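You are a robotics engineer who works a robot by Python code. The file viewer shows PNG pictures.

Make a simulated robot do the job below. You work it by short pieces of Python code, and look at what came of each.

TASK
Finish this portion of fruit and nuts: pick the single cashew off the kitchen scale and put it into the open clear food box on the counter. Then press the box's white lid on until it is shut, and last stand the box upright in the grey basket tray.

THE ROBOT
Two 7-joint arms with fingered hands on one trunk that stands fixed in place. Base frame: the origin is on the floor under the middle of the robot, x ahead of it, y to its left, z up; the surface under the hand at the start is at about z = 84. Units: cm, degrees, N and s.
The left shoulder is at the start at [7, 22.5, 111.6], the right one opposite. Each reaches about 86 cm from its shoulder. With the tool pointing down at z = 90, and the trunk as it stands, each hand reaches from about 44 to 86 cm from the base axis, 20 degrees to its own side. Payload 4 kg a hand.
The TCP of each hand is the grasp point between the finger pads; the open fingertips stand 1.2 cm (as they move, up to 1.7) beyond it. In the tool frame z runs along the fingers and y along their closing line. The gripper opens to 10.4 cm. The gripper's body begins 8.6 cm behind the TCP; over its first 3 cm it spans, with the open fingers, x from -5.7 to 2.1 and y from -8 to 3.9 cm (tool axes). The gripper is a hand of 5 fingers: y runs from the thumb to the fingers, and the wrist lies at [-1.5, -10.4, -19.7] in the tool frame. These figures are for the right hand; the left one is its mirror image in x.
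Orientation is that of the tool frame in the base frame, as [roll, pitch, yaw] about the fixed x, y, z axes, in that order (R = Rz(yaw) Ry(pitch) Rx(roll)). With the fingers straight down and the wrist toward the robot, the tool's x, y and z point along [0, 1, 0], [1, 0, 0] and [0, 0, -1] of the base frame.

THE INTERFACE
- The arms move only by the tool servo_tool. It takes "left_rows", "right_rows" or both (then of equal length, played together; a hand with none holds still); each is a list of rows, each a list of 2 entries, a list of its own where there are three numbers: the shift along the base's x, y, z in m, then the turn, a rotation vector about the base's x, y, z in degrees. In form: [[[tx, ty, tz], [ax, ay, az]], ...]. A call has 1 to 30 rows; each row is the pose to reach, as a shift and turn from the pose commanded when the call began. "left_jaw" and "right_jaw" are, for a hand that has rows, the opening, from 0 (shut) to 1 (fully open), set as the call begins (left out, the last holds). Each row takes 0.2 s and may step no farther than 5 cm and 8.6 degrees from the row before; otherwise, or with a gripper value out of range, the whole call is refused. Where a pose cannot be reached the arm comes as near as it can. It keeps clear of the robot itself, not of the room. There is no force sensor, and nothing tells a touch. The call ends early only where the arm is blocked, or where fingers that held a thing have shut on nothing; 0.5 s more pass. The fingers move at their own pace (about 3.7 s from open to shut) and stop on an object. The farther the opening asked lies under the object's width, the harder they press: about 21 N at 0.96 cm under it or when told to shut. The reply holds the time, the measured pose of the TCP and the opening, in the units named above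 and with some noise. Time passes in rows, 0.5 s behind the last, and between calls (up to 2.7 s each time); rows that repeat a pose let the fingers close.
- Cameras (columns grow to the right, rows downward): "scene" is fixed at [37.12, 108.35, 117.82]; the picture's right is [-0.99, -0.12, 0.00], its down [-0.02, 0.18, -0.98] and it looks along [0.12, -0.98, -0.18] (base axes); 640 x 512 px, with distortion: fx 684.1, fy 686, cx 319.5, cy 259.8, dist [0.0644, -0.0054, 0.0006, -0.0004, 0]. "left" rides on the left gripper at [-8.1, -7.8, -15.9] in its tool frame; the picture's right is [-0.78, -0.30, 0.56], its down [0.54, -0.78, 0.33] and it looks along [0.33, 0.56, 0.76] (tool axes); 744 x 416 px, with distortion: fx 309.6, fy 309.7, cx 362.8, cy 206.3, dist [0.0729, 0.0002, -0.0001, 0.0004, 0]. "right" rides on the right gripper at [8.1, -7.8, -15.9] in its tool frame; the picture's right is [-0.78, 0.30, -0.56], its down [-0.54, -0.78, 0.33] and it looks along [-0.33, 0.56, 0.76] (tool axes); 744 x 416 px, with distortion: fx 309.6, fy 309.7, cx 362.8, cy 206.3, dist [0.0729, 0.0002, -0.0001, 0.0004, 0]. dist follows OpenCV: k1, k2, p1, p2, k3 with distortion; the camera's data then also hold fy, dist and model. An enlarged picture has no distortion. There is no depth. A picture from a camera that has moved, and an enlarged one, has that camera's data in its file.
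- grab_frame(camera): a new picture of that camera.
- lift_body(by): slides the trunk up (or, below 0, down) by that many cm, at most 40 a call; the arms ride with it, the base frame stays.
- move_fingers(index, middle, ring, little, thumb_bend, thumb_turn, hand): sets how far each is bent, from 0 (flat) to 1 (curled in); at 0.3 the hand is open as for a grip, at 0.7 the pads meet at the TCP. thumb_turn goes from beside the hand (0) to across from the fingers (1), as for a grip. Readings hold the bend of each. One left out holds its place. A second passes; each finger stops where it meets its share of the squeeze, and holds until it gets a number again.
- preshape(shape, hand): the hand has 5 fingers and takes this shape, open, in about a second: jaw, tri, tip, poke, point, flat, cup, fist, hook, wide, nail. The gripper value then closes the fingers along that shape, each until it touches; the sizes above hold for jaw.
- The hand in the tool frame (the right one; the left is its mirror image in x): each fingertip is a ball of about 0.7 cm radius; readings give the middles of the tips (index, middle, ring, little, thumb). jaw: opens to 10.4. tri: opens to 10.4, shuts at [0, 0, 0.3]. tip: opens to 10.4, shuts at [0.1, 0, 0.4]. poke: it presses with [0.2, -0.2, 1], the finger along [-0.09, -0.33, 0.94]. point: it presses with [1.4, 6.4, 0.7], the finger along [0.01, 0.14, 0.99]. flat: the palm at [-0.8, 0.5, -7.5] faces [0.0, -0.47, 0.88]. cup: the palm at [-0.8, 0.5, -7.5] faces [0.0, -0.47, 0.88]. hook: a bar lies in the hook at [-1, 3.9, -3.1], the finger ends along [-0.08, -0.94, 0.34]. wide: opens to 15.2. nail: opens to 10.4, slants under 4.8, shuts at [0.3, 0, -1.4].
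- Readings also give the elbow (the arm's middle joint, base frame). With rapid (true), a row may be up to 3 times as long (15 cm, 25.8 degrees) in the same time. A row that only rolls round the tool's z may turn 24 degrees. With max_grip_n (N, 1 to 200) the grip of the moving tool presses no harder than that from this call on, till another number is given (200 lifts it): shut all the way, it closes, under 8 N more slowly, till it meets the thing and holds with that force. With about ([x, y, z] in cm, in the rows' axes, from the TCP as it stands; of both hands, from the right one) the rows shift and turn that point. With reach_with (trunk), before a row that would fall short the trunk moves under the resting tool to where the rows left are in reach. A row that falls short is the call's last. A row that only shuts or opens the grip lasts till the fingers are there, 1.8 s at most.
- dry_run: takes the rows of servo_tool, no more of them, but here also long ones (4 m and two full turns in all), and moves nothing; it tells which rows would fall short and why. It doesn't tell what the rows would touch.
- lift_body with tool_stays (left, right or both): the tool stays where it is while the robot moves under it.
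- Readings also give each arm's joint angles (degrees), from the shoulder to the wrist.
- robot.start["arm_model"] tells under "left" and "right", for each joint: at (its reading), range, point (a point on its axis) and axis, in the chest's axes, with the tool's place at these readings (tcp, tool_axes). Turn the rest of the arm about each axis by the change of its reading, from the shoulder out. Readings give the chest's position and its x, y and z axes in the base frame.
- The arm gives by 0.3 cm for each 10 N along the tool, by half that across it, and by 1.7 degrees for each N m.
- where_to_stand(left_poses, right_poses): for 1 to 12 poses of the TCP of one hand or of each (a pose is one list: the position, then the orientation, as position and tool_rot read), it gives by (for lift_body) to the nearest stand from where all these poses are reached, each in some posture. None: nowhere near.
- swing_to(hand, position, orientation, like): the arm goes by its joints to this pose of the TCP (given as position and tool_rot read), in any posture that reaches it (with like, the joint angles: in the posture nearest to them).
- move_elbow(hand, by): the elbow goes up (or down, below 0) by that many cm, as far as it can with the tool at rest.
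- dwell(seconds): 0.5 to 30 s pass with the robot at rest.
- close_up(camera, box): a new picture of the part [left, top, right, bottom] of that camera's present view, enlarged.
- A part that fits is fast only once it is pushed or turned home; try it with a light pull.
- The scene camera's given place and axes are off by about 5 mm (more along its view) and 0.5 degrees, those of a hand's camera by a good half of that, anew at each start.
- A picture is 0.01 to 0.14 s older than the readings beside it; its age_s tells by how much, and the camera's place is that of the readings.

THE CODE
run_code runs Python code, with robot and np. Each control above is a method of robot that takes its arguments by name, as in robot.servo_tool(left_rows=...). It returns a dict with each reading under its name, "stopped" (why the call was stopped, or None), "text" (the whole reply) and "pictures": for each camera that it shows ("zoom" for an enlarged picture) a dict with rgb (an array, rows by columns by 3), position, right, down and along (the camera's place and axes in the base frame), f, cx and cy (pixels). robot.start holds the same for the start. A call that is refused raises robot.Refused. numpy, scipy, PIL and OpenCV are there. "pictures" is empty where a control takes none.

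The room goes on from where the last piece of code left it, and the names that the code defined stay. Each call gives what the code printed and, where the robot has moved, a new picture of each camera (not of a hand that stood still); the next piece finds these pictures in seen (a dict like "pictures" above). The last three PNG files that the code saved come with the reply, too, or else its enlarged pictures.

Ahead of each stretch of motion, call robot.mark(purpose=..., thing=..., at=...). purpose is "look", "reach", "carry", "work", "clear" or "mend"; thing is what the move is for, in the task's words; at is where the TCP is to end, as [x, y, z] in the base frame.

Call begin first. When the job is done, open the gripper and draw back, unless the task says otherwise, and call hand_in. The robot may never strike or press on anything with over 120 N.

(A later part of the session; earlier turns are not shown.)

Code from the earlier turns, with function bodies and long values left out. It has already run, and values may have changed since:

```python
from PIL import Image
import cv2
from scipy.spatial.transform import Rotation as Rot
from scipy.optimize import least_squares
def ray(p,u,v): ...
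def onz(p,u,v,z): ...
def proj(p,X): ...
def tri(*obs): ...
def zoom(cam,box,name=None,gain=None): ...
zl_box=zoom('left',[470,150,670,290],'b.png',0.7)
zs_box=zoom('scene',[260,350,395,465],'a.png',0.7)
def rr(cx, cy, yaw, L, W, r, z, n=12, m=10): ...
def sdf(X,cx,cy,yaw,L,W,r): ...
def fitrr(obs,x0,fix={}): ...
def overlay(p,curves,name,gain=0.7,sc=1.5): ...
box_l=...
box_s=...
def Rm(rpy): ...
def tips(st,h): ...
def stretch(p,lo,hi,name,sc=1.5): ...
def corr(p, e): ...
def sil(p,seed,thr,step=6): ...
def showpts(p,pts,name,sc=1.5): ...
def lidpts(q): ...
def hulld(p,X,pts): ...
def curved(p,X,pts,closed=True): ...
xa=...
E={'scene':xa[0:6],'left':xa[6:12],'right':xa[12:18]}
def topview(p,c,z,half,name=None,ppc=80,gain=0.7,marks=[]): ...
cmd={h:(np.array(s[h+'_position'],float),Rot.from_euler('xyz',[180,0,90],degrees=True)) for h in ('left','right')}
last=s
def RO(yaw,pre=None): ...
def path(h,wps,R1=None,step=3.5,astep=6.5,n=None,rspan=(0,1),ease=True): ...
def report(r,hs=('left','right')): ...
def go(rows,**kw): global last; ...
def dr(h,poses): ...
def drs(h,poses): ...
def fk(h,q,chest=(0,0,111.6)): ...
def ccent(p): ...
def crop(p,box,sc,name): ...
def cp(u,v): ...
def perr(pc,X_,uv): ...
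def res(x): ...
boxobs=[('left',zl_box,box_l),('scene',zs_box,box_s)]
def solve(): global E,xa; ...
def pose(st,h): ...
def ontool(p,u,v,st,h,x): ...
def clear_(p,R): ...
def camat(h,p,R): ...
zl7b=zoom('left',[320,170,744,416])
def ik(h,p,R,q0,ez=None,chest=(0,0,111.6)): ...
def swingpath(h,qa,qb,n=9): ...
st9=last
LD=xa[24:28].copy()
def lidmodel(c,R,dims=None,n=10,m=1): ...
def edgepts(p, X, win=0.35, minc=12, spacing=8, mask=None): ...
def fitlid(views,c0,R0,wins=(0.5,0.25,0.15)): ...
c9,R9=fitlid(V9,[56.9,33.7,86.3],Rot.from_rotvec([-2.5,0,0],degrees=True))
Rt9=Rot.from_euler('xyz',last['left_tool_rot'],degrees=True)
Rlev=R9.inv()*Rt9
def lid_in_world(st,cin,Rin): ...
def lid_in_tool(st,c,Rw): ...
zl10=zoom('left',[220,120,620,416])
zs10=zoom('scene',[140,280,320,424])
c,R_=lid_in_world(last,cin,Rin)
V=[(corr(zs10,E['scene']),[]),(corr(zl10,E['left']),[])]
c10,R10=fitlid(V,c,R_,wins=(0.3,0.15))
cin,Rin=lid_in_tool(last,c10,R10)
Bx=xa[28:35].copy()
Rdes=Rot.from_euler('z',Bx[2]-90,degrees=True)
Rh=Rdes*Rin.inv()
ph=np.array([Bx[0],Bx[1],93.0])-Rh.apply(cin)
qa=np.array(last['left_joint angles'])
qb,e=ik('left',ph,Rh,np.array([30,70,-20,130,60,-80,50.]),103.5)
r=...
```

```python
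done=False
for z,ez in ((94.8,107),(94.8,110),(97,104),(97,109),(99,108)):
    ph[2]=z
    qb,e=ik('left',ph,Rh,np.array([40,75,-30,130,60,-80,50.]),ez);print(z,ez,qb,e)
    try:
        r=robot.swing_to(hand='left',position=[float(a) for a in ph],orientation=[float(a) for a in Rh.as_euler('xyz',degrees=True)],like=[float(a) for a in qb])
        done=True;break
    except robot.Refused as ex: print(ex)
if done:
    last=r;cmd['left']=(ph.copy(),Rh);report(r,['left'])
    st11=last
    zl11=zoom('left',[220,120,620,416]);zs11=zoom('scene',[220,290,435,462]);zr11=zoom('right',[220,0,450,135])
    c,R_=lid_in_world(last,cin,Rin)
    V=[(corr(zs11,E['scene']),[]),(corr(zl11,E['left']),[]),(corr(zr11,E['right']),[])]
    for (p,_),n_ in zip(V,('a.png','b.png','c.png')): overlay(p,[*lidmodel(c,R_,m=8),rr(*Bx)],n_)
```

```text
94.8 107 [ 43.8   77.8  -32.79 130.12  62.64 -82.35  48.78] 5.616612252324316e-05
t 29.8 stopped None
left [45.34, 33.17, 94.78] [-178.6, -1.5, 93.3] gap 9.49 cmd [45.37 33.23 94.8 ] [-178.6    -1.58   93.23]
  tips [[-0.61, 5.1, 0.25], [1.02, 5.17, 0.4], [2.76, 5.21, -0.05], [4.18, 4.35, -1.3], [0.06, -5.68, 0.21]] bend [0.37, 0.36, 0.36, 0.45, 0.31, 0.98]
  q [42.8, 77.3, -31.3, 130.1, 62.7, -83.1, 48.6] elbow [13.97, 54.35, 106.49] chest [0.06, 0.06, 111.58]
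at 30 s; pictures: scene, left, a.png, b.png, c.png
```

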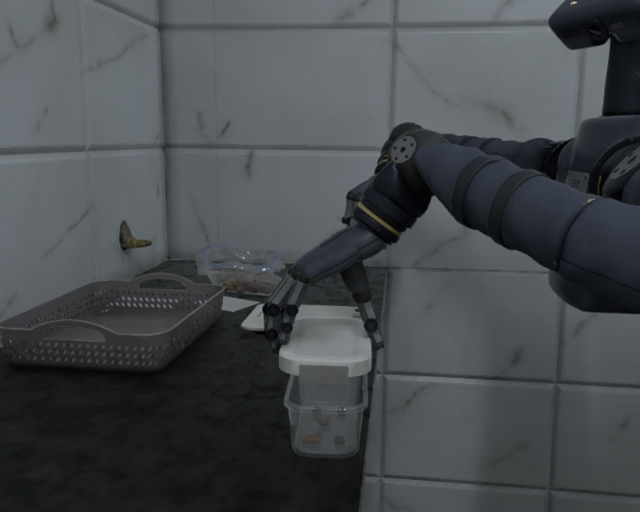

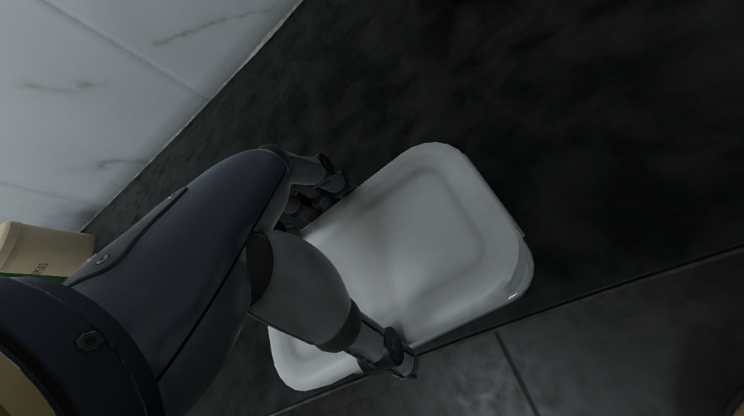

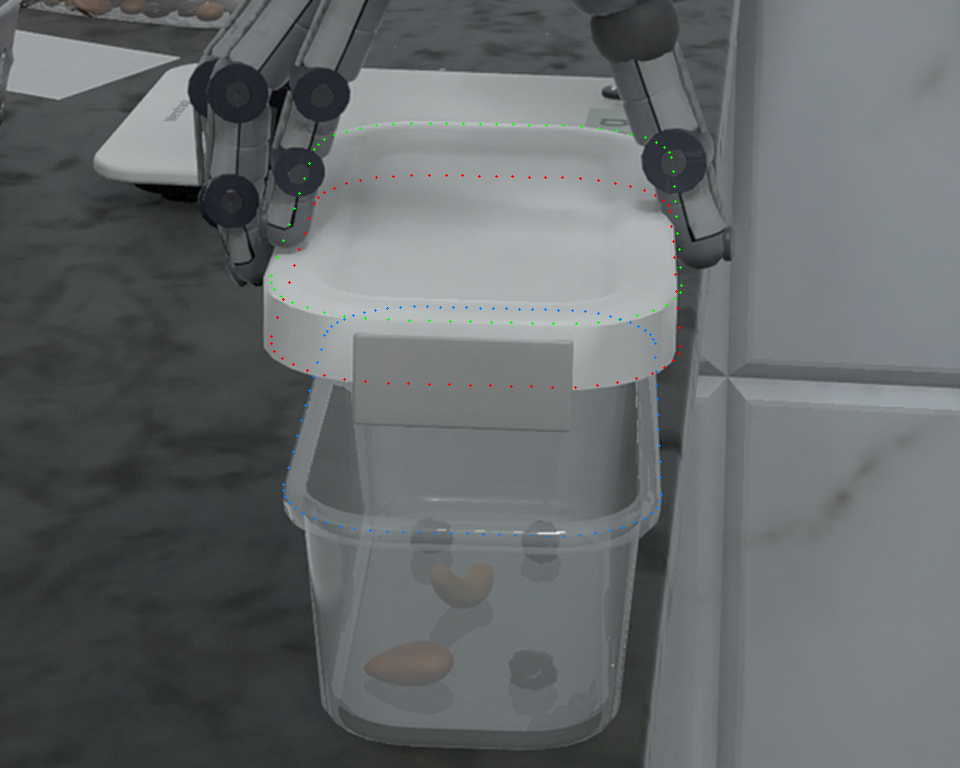

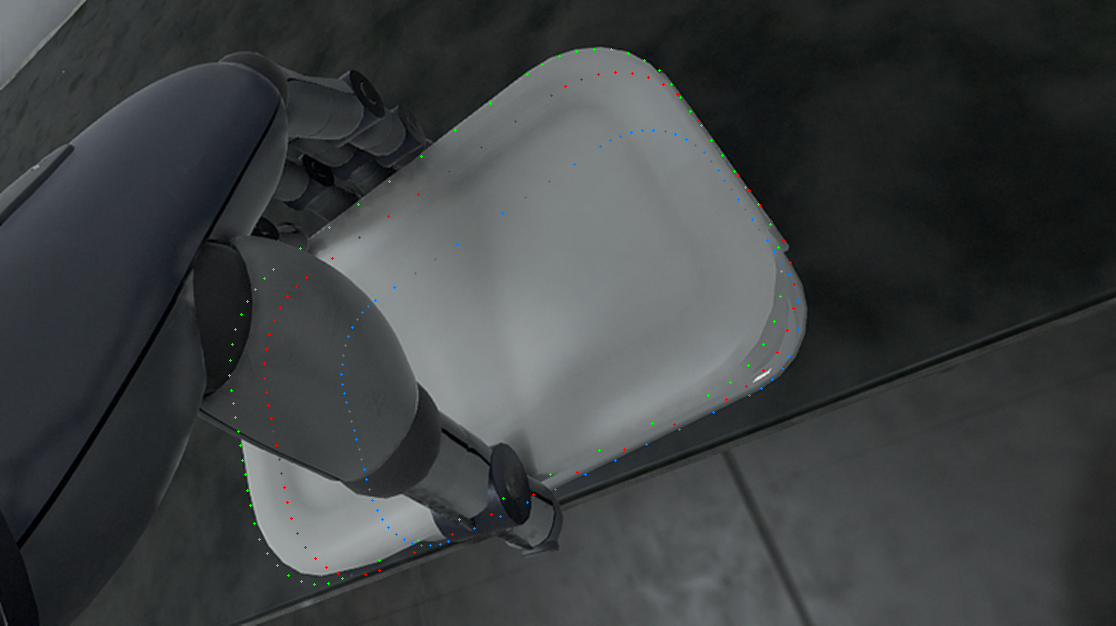

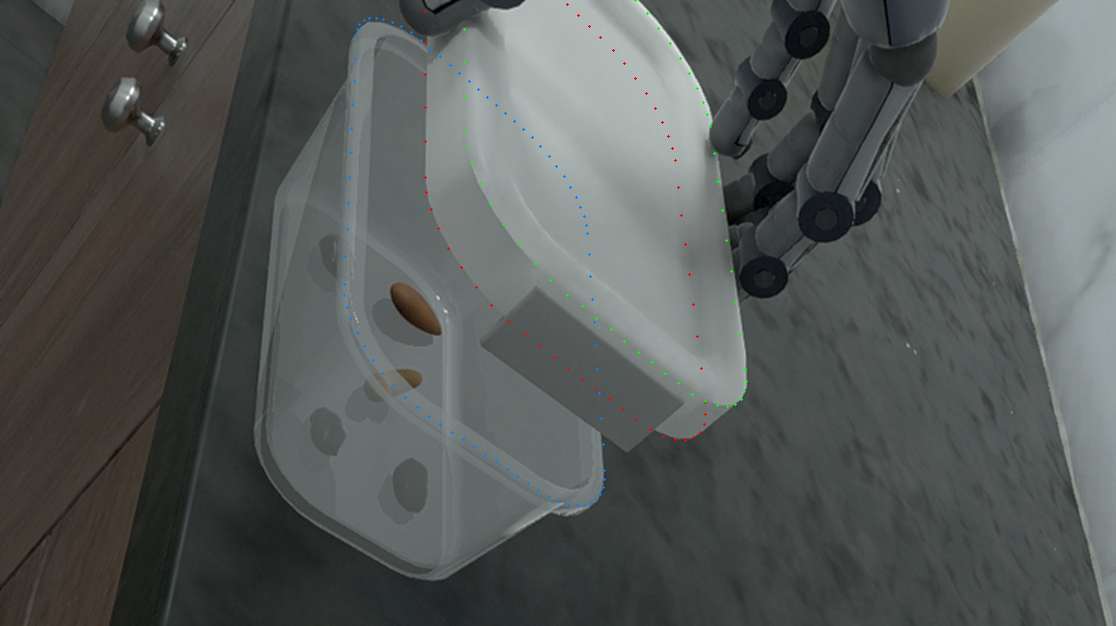

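```python
zs11=zoom('scene',[250,310,410,438]);zr11=zoom('right',[240,0,420,125]);zl11b=zoom('left',[400,200,620,350])
def save(p,name,sc=1.5,lo=10,hi=170,g=0.75):
    im=(np.clip((p['rgb'].astype(float)-lo)/(hi-lo),0,1)**g*255).astype(np.uint8)
    Image.fromarray(cv2.resize(im,None,fx=sc,fy=sc,interpolation=cv2.INTER_CUBIC)).save(name)
save(zs11,'a.png',2);save(zr11,'b.png',2);save(zl11b,'c.png',2,hi=130)
```

```text
at 30 s; pictures: a.png, b.png, c.png
```

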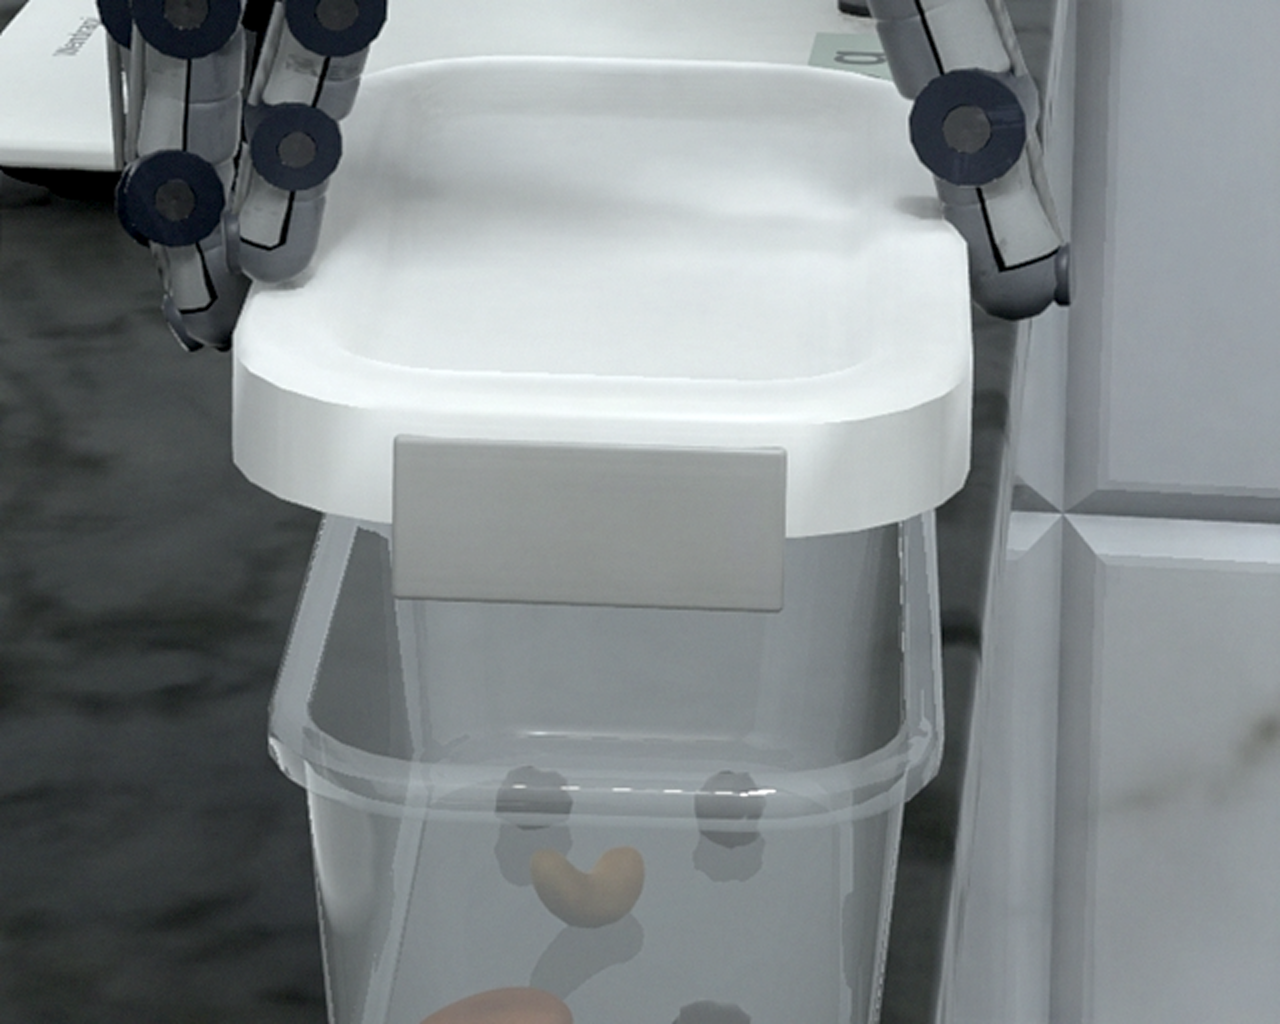

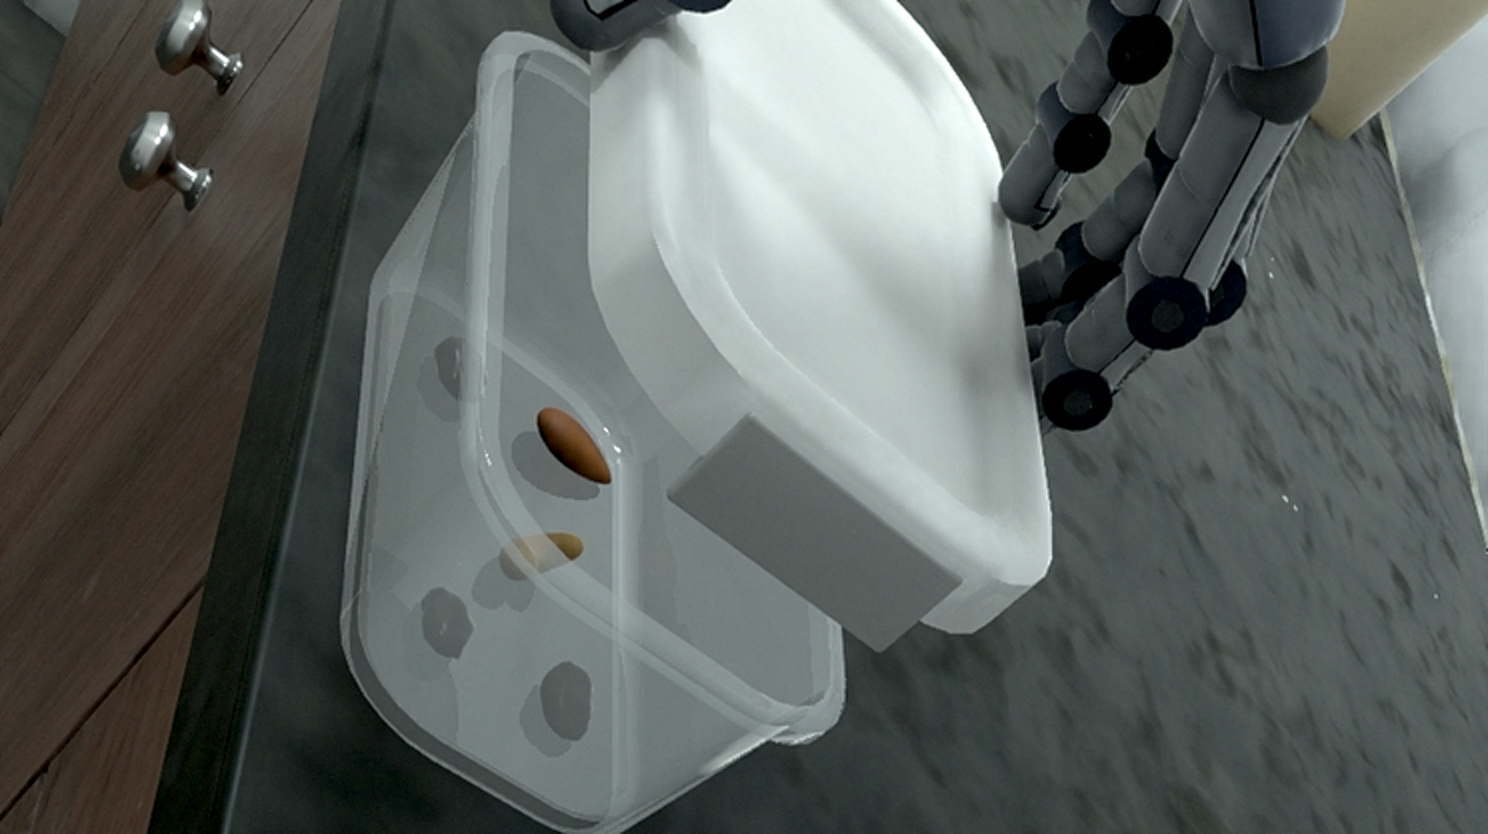

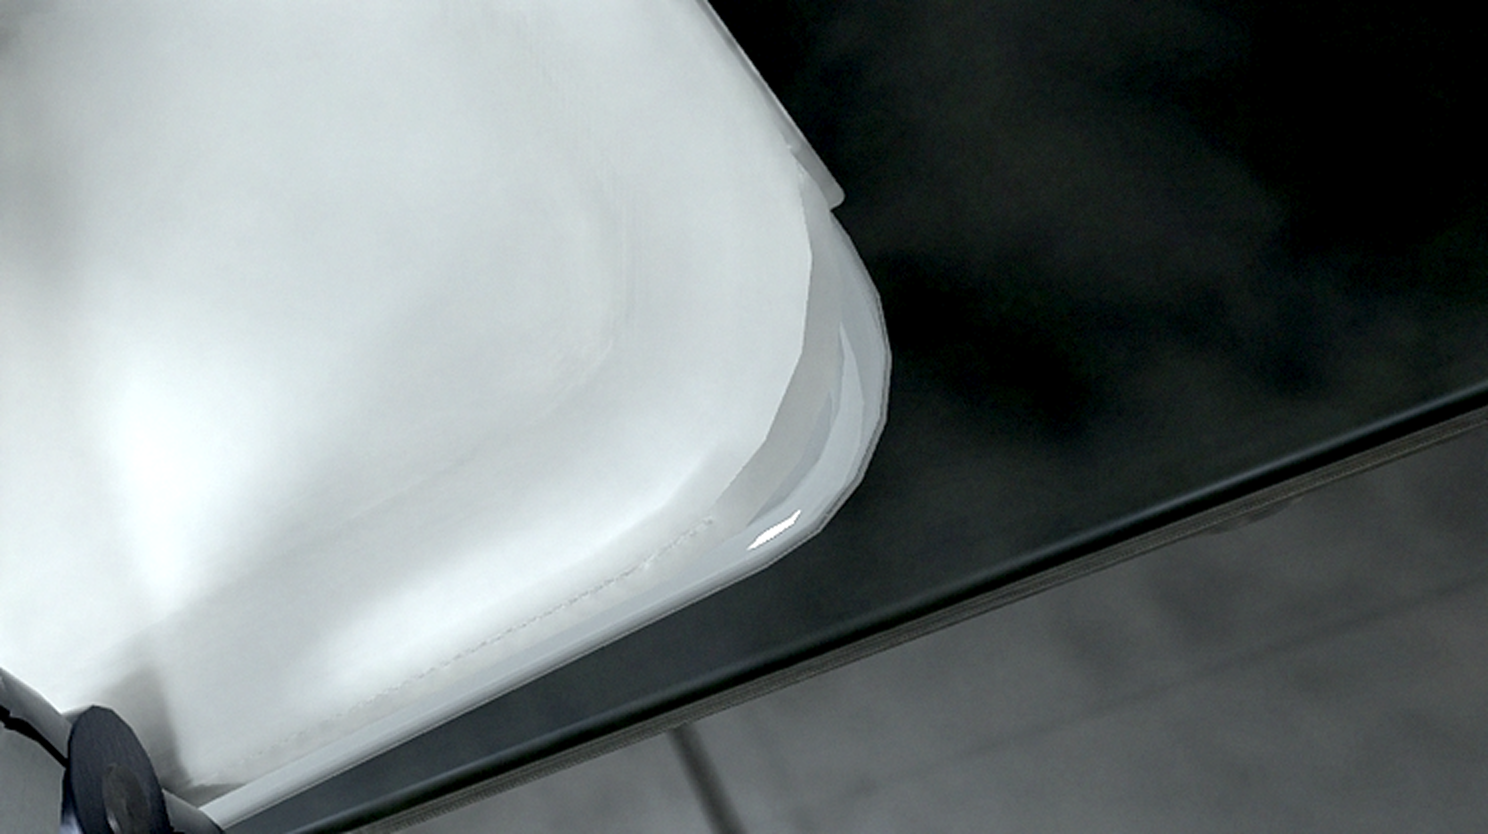

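```python
h2=lambda L:(np.array(L,float)+.5)/2-.5
bs=h2([(323,516),(305,585),(285,660),(269,715),(269,745),(280,768),(300,786),(936,512),(939,600),(942,690),(943,740),(938,775),(915,797),(420,818),(520,824),(620,828),(800,828),(870,813)])
br=h2([(478,75),(487,45),(505,32),(530,34),(560,45),(474,150),(468,280),(461,420),(465,480),(490,535),(560,603),(650,665),(740,722),(800,744),(830,731),(845,700),(843,640)])
bl=h2([(850,238),(878,292),(890,350),(886,420),(862,485),(822,532),(775,563),(650,623),(500,696),(350,769),(240,822)])
ls=h2([(233,350),(233,450),(250,480),(290,502),(340,516),(385,523),(800,537),(870,529),(930,510),(965,482),(972,400),(970,300),(966,245),(380,70),(440,59),(500,55),(600,58),(720,61),(800,66),(870,78)])
lr=h2([(590,70),(589,170),(590,270),(608,335),(645,397),(690,447),(935,627),(965,633),(1010,606),(1045,572),(1052,530),(1040,440),(1020,290),(995,160),(965,95),(920,25)])
c,R_=lid_in_world(st11,cin,Rin)
ll=edgepts(corr(zl11,E['left']),np.vstack(lidmodel(c,R_)),0.25,minc=25,spacing=14,mask=[(435,0,744,416),(270,300,744,416),(130,150,215,298)])
tabs=[('scene',zs11,(1,1,1),(394,437)),('scene',zs11,(-1,1,1),(787,450)),('scene',zs11,(-1,1,0),(783,612)),('scene',zs11,(1,1,0),(394,598)),
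 ('right',zr11,(-1,-1,1),(751,415)),('right',zr11,(1,-1,1),(963,581)),('right',zr11,(1,-1,0),(881,653)),('right',zr11,(-1,-1,0),(667,496)),('left',zl11b,(-1,-1,0),(845,199))]
bs0=np.array(box_s[:12]);
def boxprism(b): return np.vstack([rr(*b[:6],b[6],n=10,m=1),rr(*b[:6],b[6]-b[7],n=10,m=1)])
def res2(x,verbose=False):
    E_={'scene':x[0:6],'left':x[6:12],'right':x[12:18],'left0':x[18:24],'left7':x[24:30]}
    cl=x[30:33];Rl_=Rot.from_rotvec(x[33:36],degrees=True);dims=x[36:40];tb=x[40:44];b=x[44:52]
    r=[(E_[k]-E[k.rstrip('07')])/np.array([.1,.1,.1,.12,.12,.12]) for k in E_]
    r.append((dims-LD)/0.05)
    X=np.vstack(lidmodel(cl,Rl_,dims))
    for k,p,pts in (('scene',zs11,ls),('right',zr11,lr),('left',zl11,ll)): r.append(hulld(corr(p,E_[k]),X,pts)/0.05)
    X=boxprism(b)
    for k,p,pts in (('scene',zs11,bs),('scene',zs_box,bs0),('right',zr11,br),('left',zl11b,bl),('left0',zl_box,box_l),('left7',zl7b,boxobs[-1][2])): r.append(hulld(corr(p,E_[k]),X,pts)/0.05)
    for k,p,(sx,sy,top),uv in tabs:
        X_=cl+Rl_.apply([sx*tb[0],sy*tb[1],tb[2] if top else tb[3]]);r.append(perr(corr(p,E_[k]),X_,h2(uv))/0.03)
    if verbose: print([round(float(np.sqrt(np.mean(a**2))),2) for a in r])
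    return np.concatenate(r)
x0=np.r_[E['scene'],E['left'],E['right'],E['left'],E['left'],c,R_.as_rotvec(degrees=True),LD,2.4,8.6,1.2,-1.0,Bx,0.45]
o=least_squares(res2,x0,loss='soft_l1');x2=o.x;res2(x2,True)
J=o.jac;sd=np.sqrt(np.diag(np.linalg.inv(J.T@J)))
print(x2[:30].reshape(5,6));print('lid',x2[30:36],x2[36:40],'tab',x2[40:44]);print('box',x2[44:]);print(sd[30:])
E2={'scene':x2[0:6],'left':x2[6:12],'right':x2[12:18]}
cin,Rin=lid_in_tool(st11,x2[30:33],Rot.from_rotvec(x2[33:36],degrees=True))
print(drs('left',[([45.3,33.3,89],RO(4)),([45.3,33.3,98],RO(4)),([78,8,98],RO(-2)),([78,8,89],RO(-2))]))
```

```text
[0.35, 0.58, 0.35, 0.12, 0.09, 0.47, 0.29, 0.66, 0.9, 0.34, 0.49, 0.8, 0.31, 0.72, 0.22, 0.4, 0.29, 0.21, 0.26, 0.16, 0.51, 0.38, 0.62, 1.1]
[[-0.11 -0.36  0.95 -0.21 -0.1  -0.41]
 [ 0.11 -0.09  0.13 -0.26  0.02  0.37]
 [ 0.18 -0.07  0.53 -0.46  0.21 -0.31]
 [ 0.21 -0.16  0.11 -0.24  0.09  0.35]
 [ 0.21 -0.17  0.1  -0.24  0.07  0.31]]
lid [45.24 33.29 93.71 -0.11 -0.56  3.57] [16.87  9.72  2.99  1.55] tab [ 2.47  8.42  1.19 -0.95]
box [45.17 33.16 93.79 16.12  8.99  2.59 90.02  0.44]
[0.06 0.07 0.08 0.11 0.19 0.13 0.04 0.03 0.04 0.03 0.01 0.04 0.03 0.03 0.06 0.06 0.13 0.06 0.03 0.05 0.1  0.04]
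in tool [ 0.1  -0.07  1.07] [-1.95 -1.63 -0.26]
every row is in reach
at 30 s; pictures: scene
```

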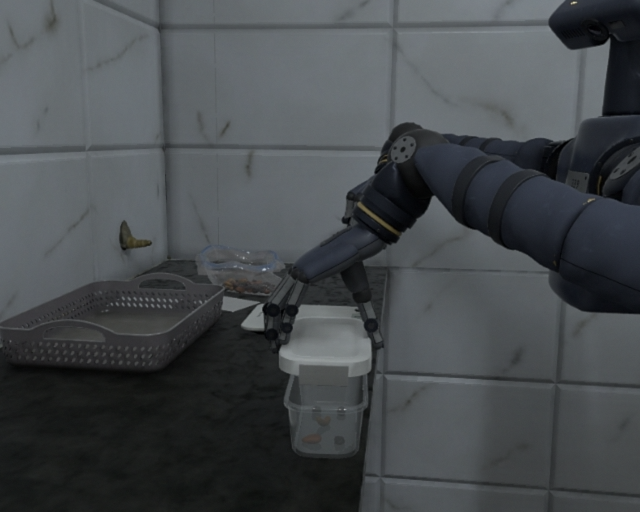

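```python
LD=x2[36:40].copy();TB=x2[40:44].copy();BX=x2[44:52].copy()
dR=Rot.from_euler('z',BX[2]-90,degrees=True)*Rot.from_rotvec(x2[33:36],degrees=True).inv()
p=cmd['left'][0]+[-0.06,-0.15,0]
r=go({'left':path('left',[[p[0],p[1],93.2],[p[0],p[1],91.35]],dR*cmd['left'][1],n=5,rspan=(0,0.5))})
st12=last
zs12=zoom('scene',[250,330,410,458]);zr12=zoom('right',[240,0,420,125]);zl12=zoom('left',[220,120,620,416])
c,R_=lid_in_world(last,cin,Rin);print(c,R_.as_rotvec(degrees=True))
def tabpts(c,R_): return np.array([c+R_.apply([sx*TB[0],sy*TB[1],z]) for sx in (1,-1) for sy in (1,-1) for z in TB[2:]])
for p,k,n_ in ((zs12,'scene','a.png'),(zr12,'right','b.png'),(zl12,'left','c.png')):
    overlay(corr(p,E2[k]),[*lidmodel(c,R_,m=8),rr(*BX[:7]),tabpts(c,R_)],n_,sc=2)
```

```text
t 31.2 stopped None
left [45.25, 33.14, 91.39] [-178.1, -1.9, 93.3] gap 9.49 cmd [45.31 33.08 91.35] [-178.04   -1.7    93.43]
  tips [[-0.61, 5.1, 0.25], [1.07, 5.26, 0.4], [2.76, 5.21, -0.05], [4.18, 4.35, -1.3], [-0.05, -5.68, 0.2]] bend [0.37, 0.36, 0.36, 0.45, 0.31, 0.98]
  q [38.2, 77.7, -33.6, 130.4, 58.0, -78.9, 50.3] elbow [13.47, 54.29, 106.28] chest [0.07, 0.06, 111.58]
TEXT ["left joints allow a turn about the tool's z of: [220.0, -120.0]"]
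[45.14 33.27 90.32] [ 0.28 -0.05  3.58]
at 31 s; pictures: scene, left, a.png, b.png, c.png
```

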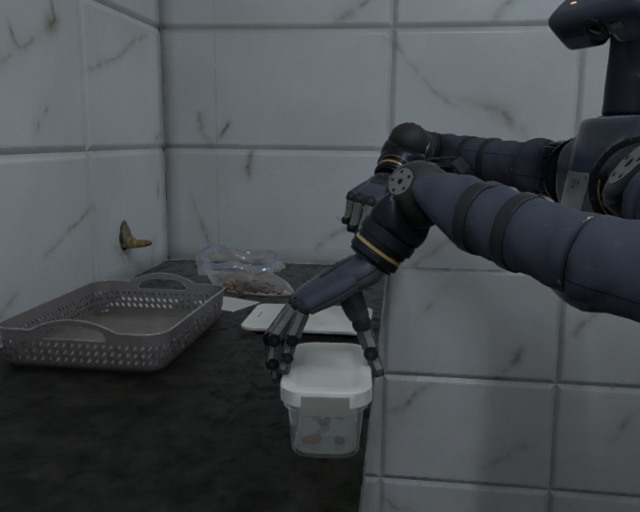

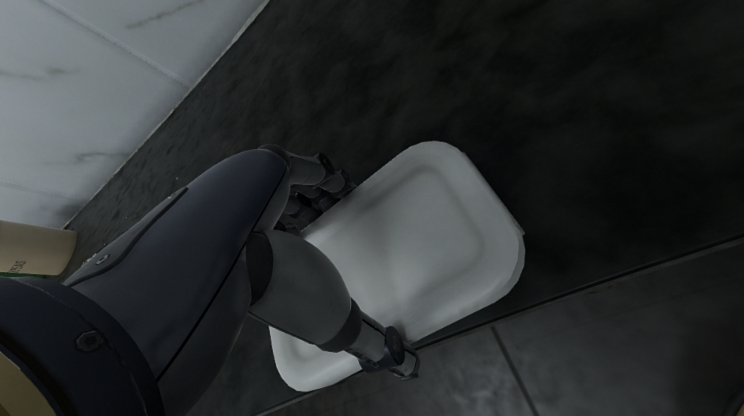

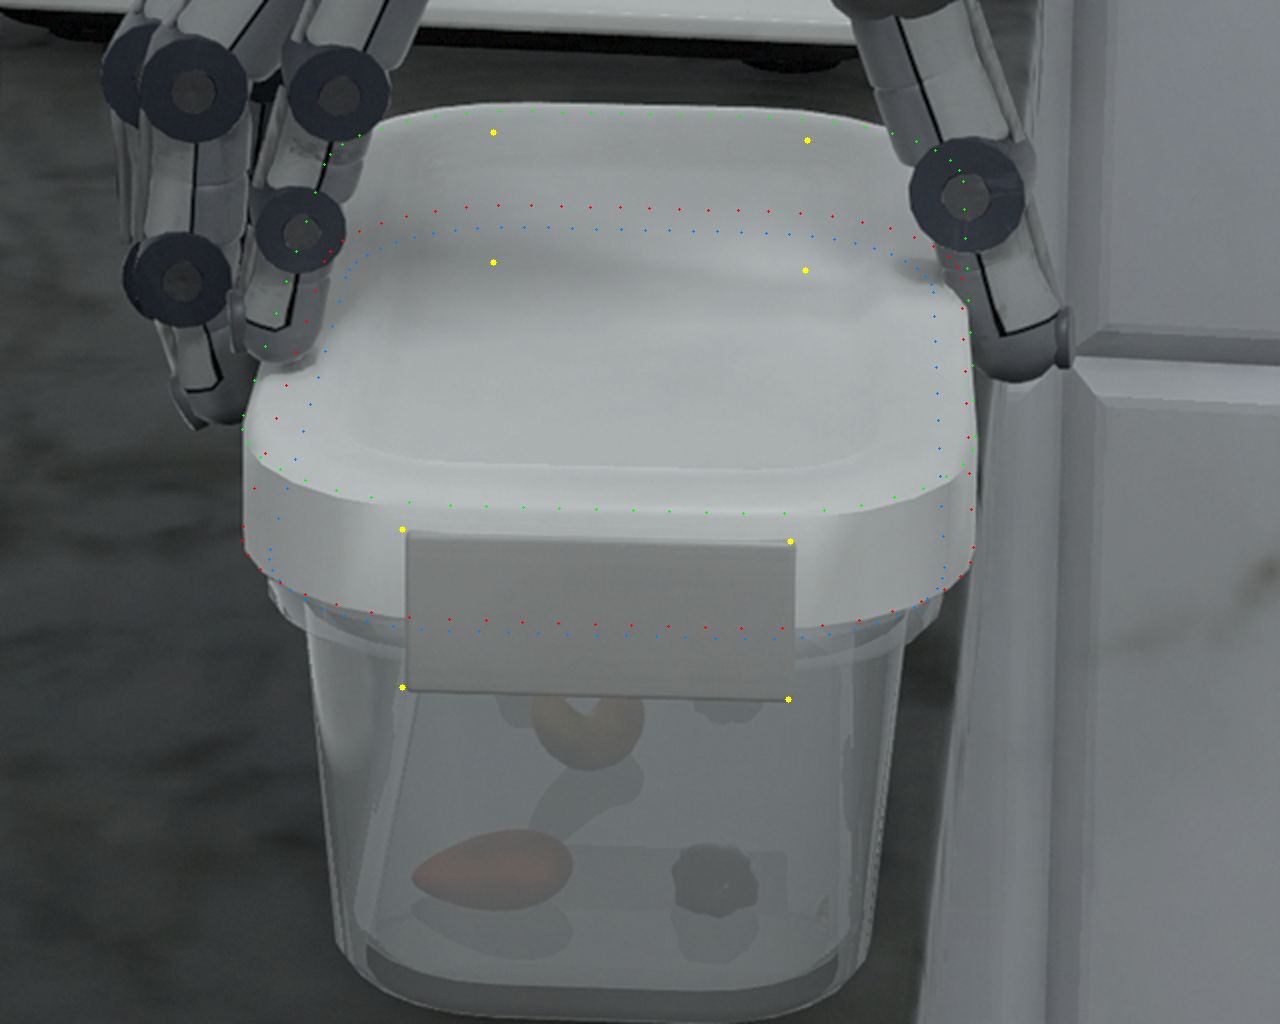

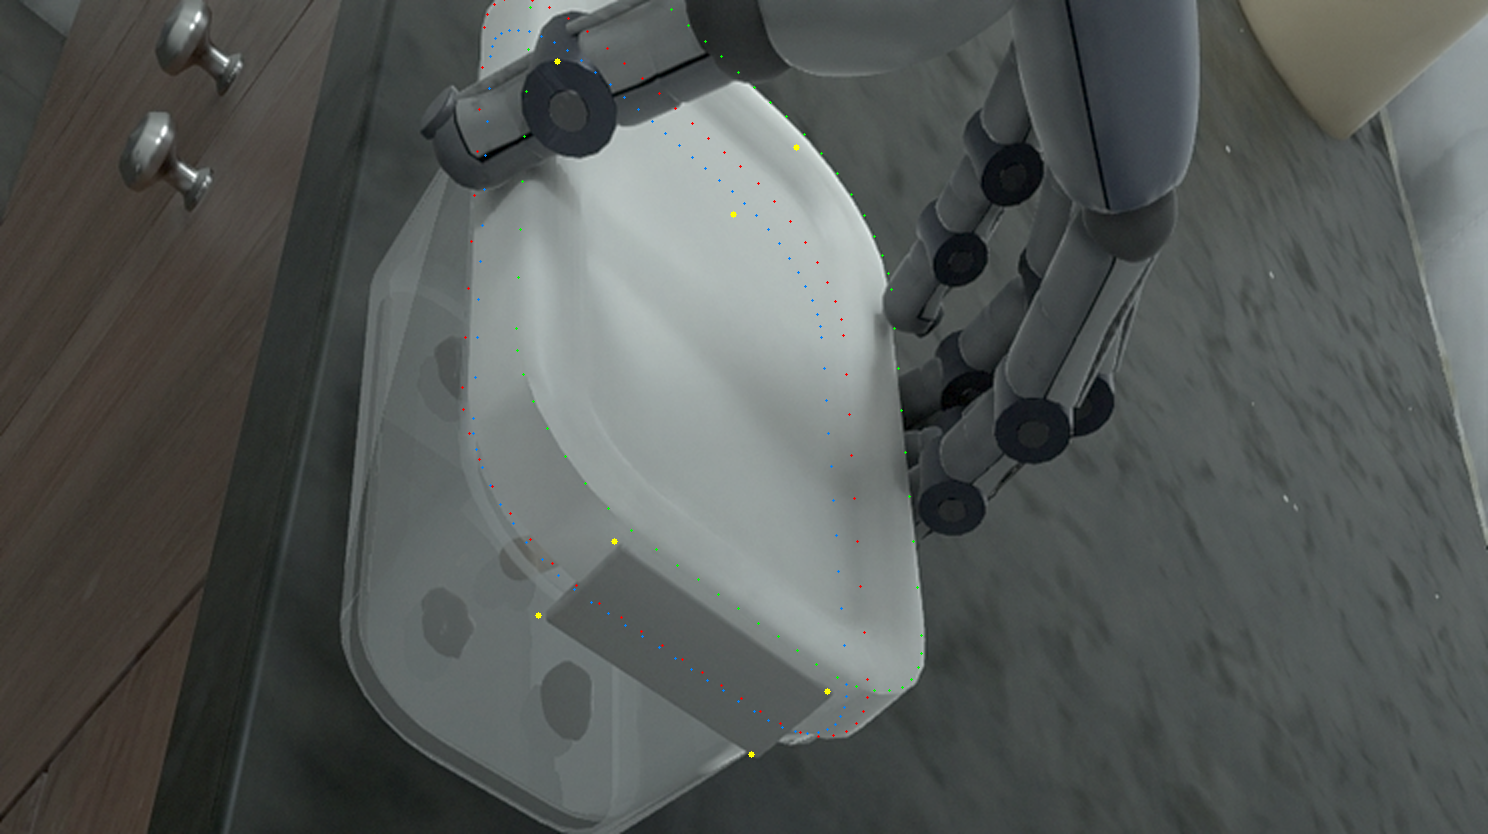

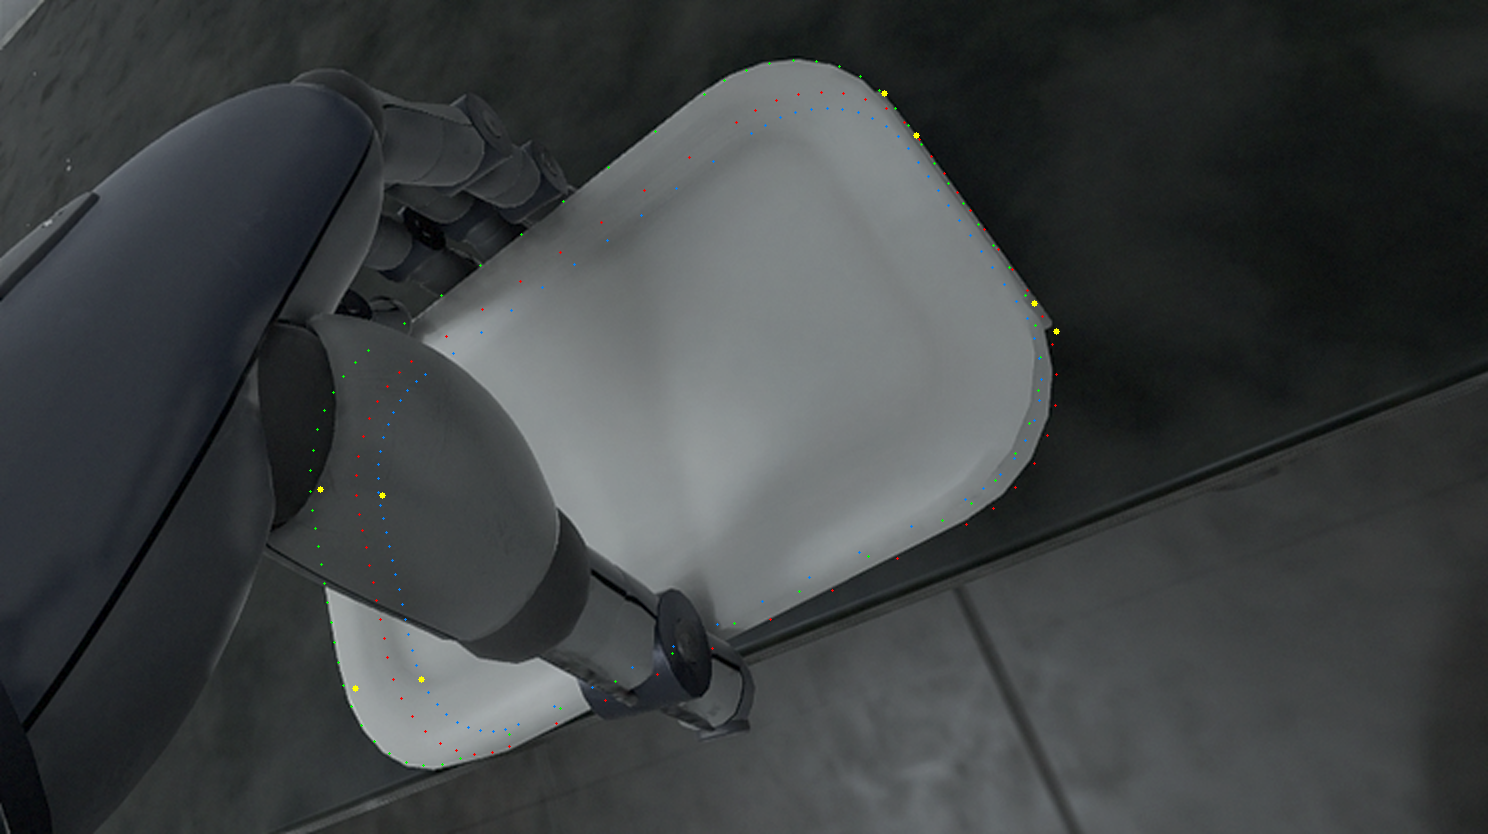

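```python
p=cmd['left'][0]+[0.02,-0.08,0]
r=go({'left':path('left',[[p[0],p[1],91.0],[p[0],p[1],89.9]],n=4,ease=False)})
st13=last
def look(c,R_,fit=True,names=('a.png','b.png','c.png'),left=True):
    global zs,zr,zl
    zs=zoom('scene',[250,335,410,463]);zr=zoom('right',[240,0,420,135]);zl=zoom('left',[220,120,620,416])
    V=[]
    for p,k in ((zs,'scene'),(zr,'right'),(zl,'left')):
        pc=corr(p,E2[k]);uv=proj(pc,tabpts(c,R_));mk=[]
        for idx in ([0,1,4,5],[2,3,6,7]):
            if (k=='scene')==(idx[0]==0): mk.append((*(uv[idx].min(0)-6),*(uv[idx].max(0)+6)))
        V.append((pc,mk))
    if fit: c,R_=fitlid(V if left else V[:2],c,R_,wins=(0.5,0.25,0.12))
    for (p,_),n_ in zip(V,names): overlay(p,[*lidmodel(c,R_,m=8),rr(*BX[:7]),tabpts(c,R_)],n_,sc=1.5)
    return c,R_
c,R_=lid_in_world(last,cin,Rin);print(c,R_.as_rotvec(degrees=True))
c13,R13=look(c+[0,0,.2],R_)
```

```text
t 32.5 stopped None
left [45.31, 32.98, 90.19] [-178.2, -1.9, 93.3] gap 9.45 cmd [45.33 33.   89.9 ] [-178.04   -1.7    93.43]
  tips [[-0.61, 5.1, 0.25], [1.07, 5.26, 0.4], [2.76, 5.21, -0.05], [4.18, 4.35, -1.3], [-0.01, -5.83, 0.23]] bend [0.37, 0.36, 0.35, 0.45, 0.31, 0.98]
  q [36.5, 77.6, -34.5, 130.5, 55.8, -77.3, 51.1] elbow [13.17, 54.29, 106.04] chest [-0.05, 0.01, 111.49]
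TEXT ["left joints allow a turn about the tool's z of: [220.0, -110.0]"]
[45.2  33.11 89.12] [ 0.28 -0.15  3.58]
lid [45.1  33.13 89.26] [-0.24  0.73  3.78] med res 0.021 [74, 46, 79]
at 32 s; pictures: scene, left, a.png, b.png, c.png
```

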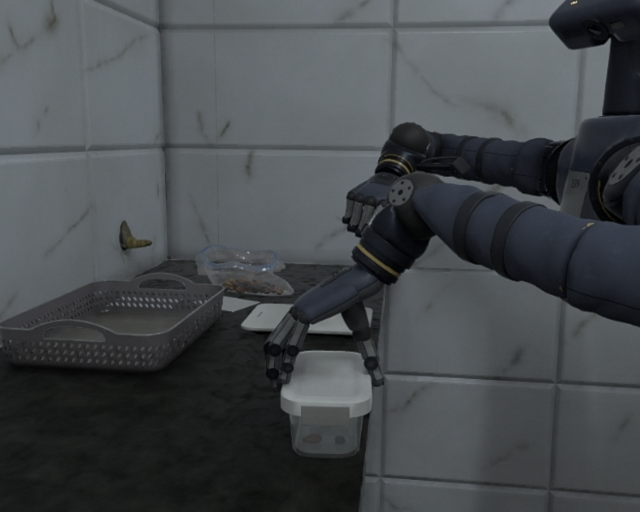

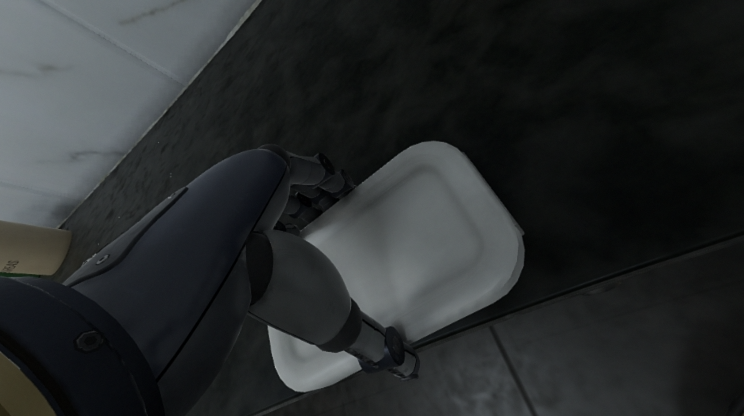

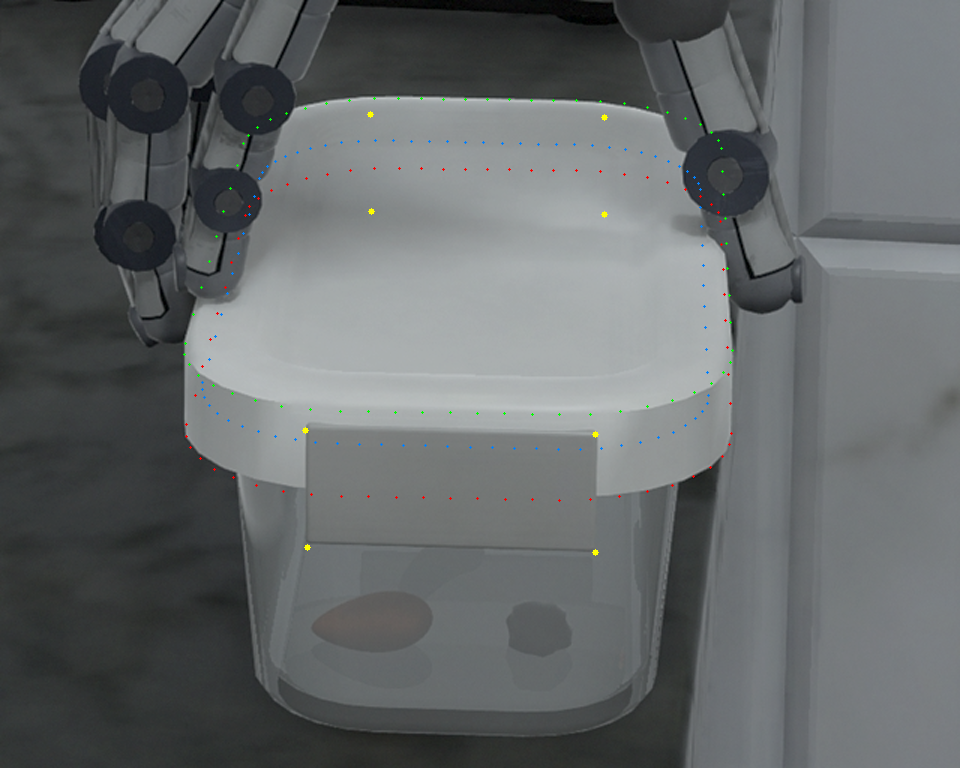

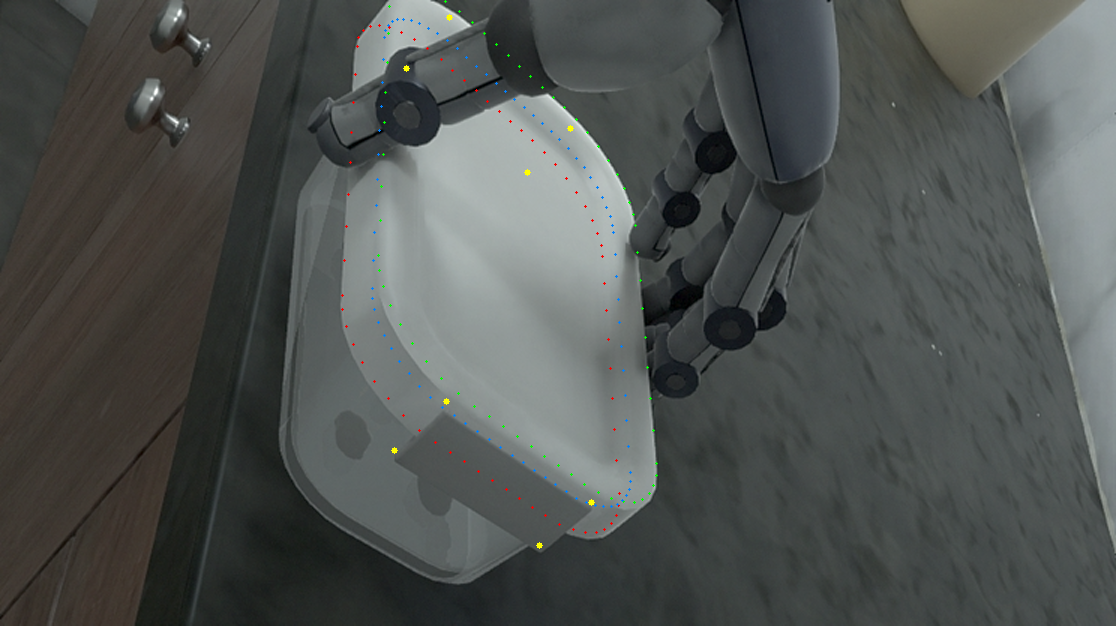

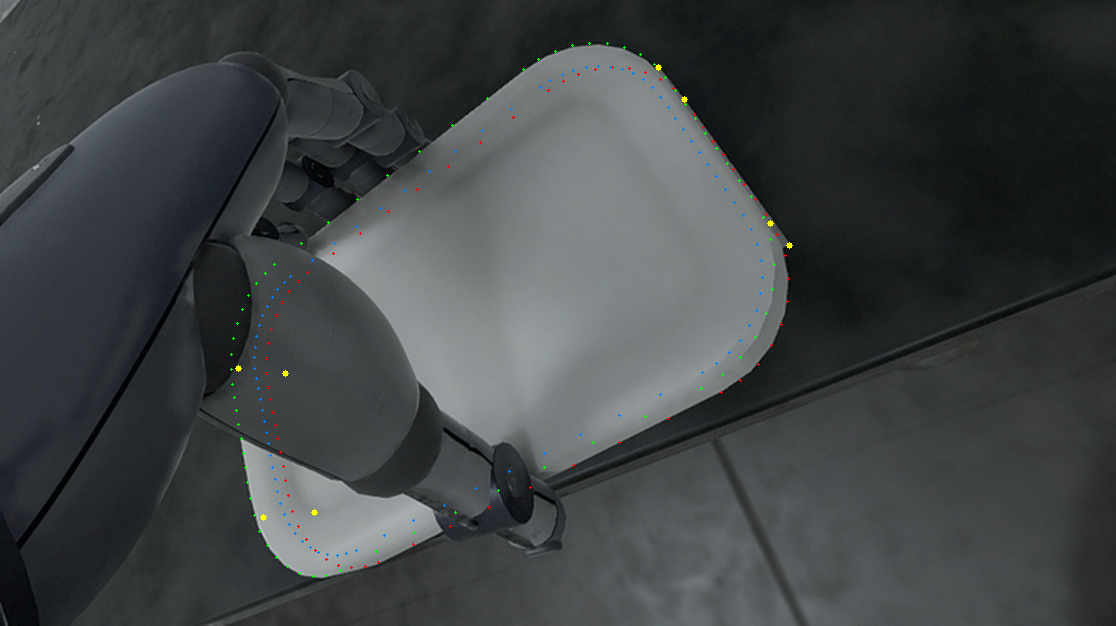

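```python
zs13=zs;zr13=zr
robot.mark(purpose='work',thing='white lid',at=[45.3,33.0,89.2])
r=go({'left':[[[0,0,-z/100],[0,0,0]] for z in (0.25,0.5,0.7)]})
st14=last
c14,R14=look(c13-[0,0,.15],R13)
```

```text
t 33.4 stopped None
left [45.28, 33.01, 90.03] [-178.6, -1.9, 93.4] gap 9.46 cmd [45.33 33.   89.2 ] [-178.04   -1.7    93.43]
  tips [[-0.5, 5.11, 0.3], [1.09, 5.22, 0.32], [2.76, 5.21, -0.05], [4.18, 4.35, -1.3], [-0.01, -5.83, 0.23]] bend [0.37, 0.36, 0.36, 0.45, 0.3, 0.98]
  q [36.0, 77.6, -34.6, 130.5, 55.0, -76.6, 51.4] elbow [13.2, 54.43, 105.71] chest [-0.14, -0.15, 111.46]
TEXT ["left joints allow a turn about the tool's z of: [220.0, -110.0]"]
lid [45.22 33.2  89.19] [-0.03  0.07  4.81] med res 0.015 [84, 34, 52]
at 33 s; pictures: scene, a.png, b.png, c.png
```

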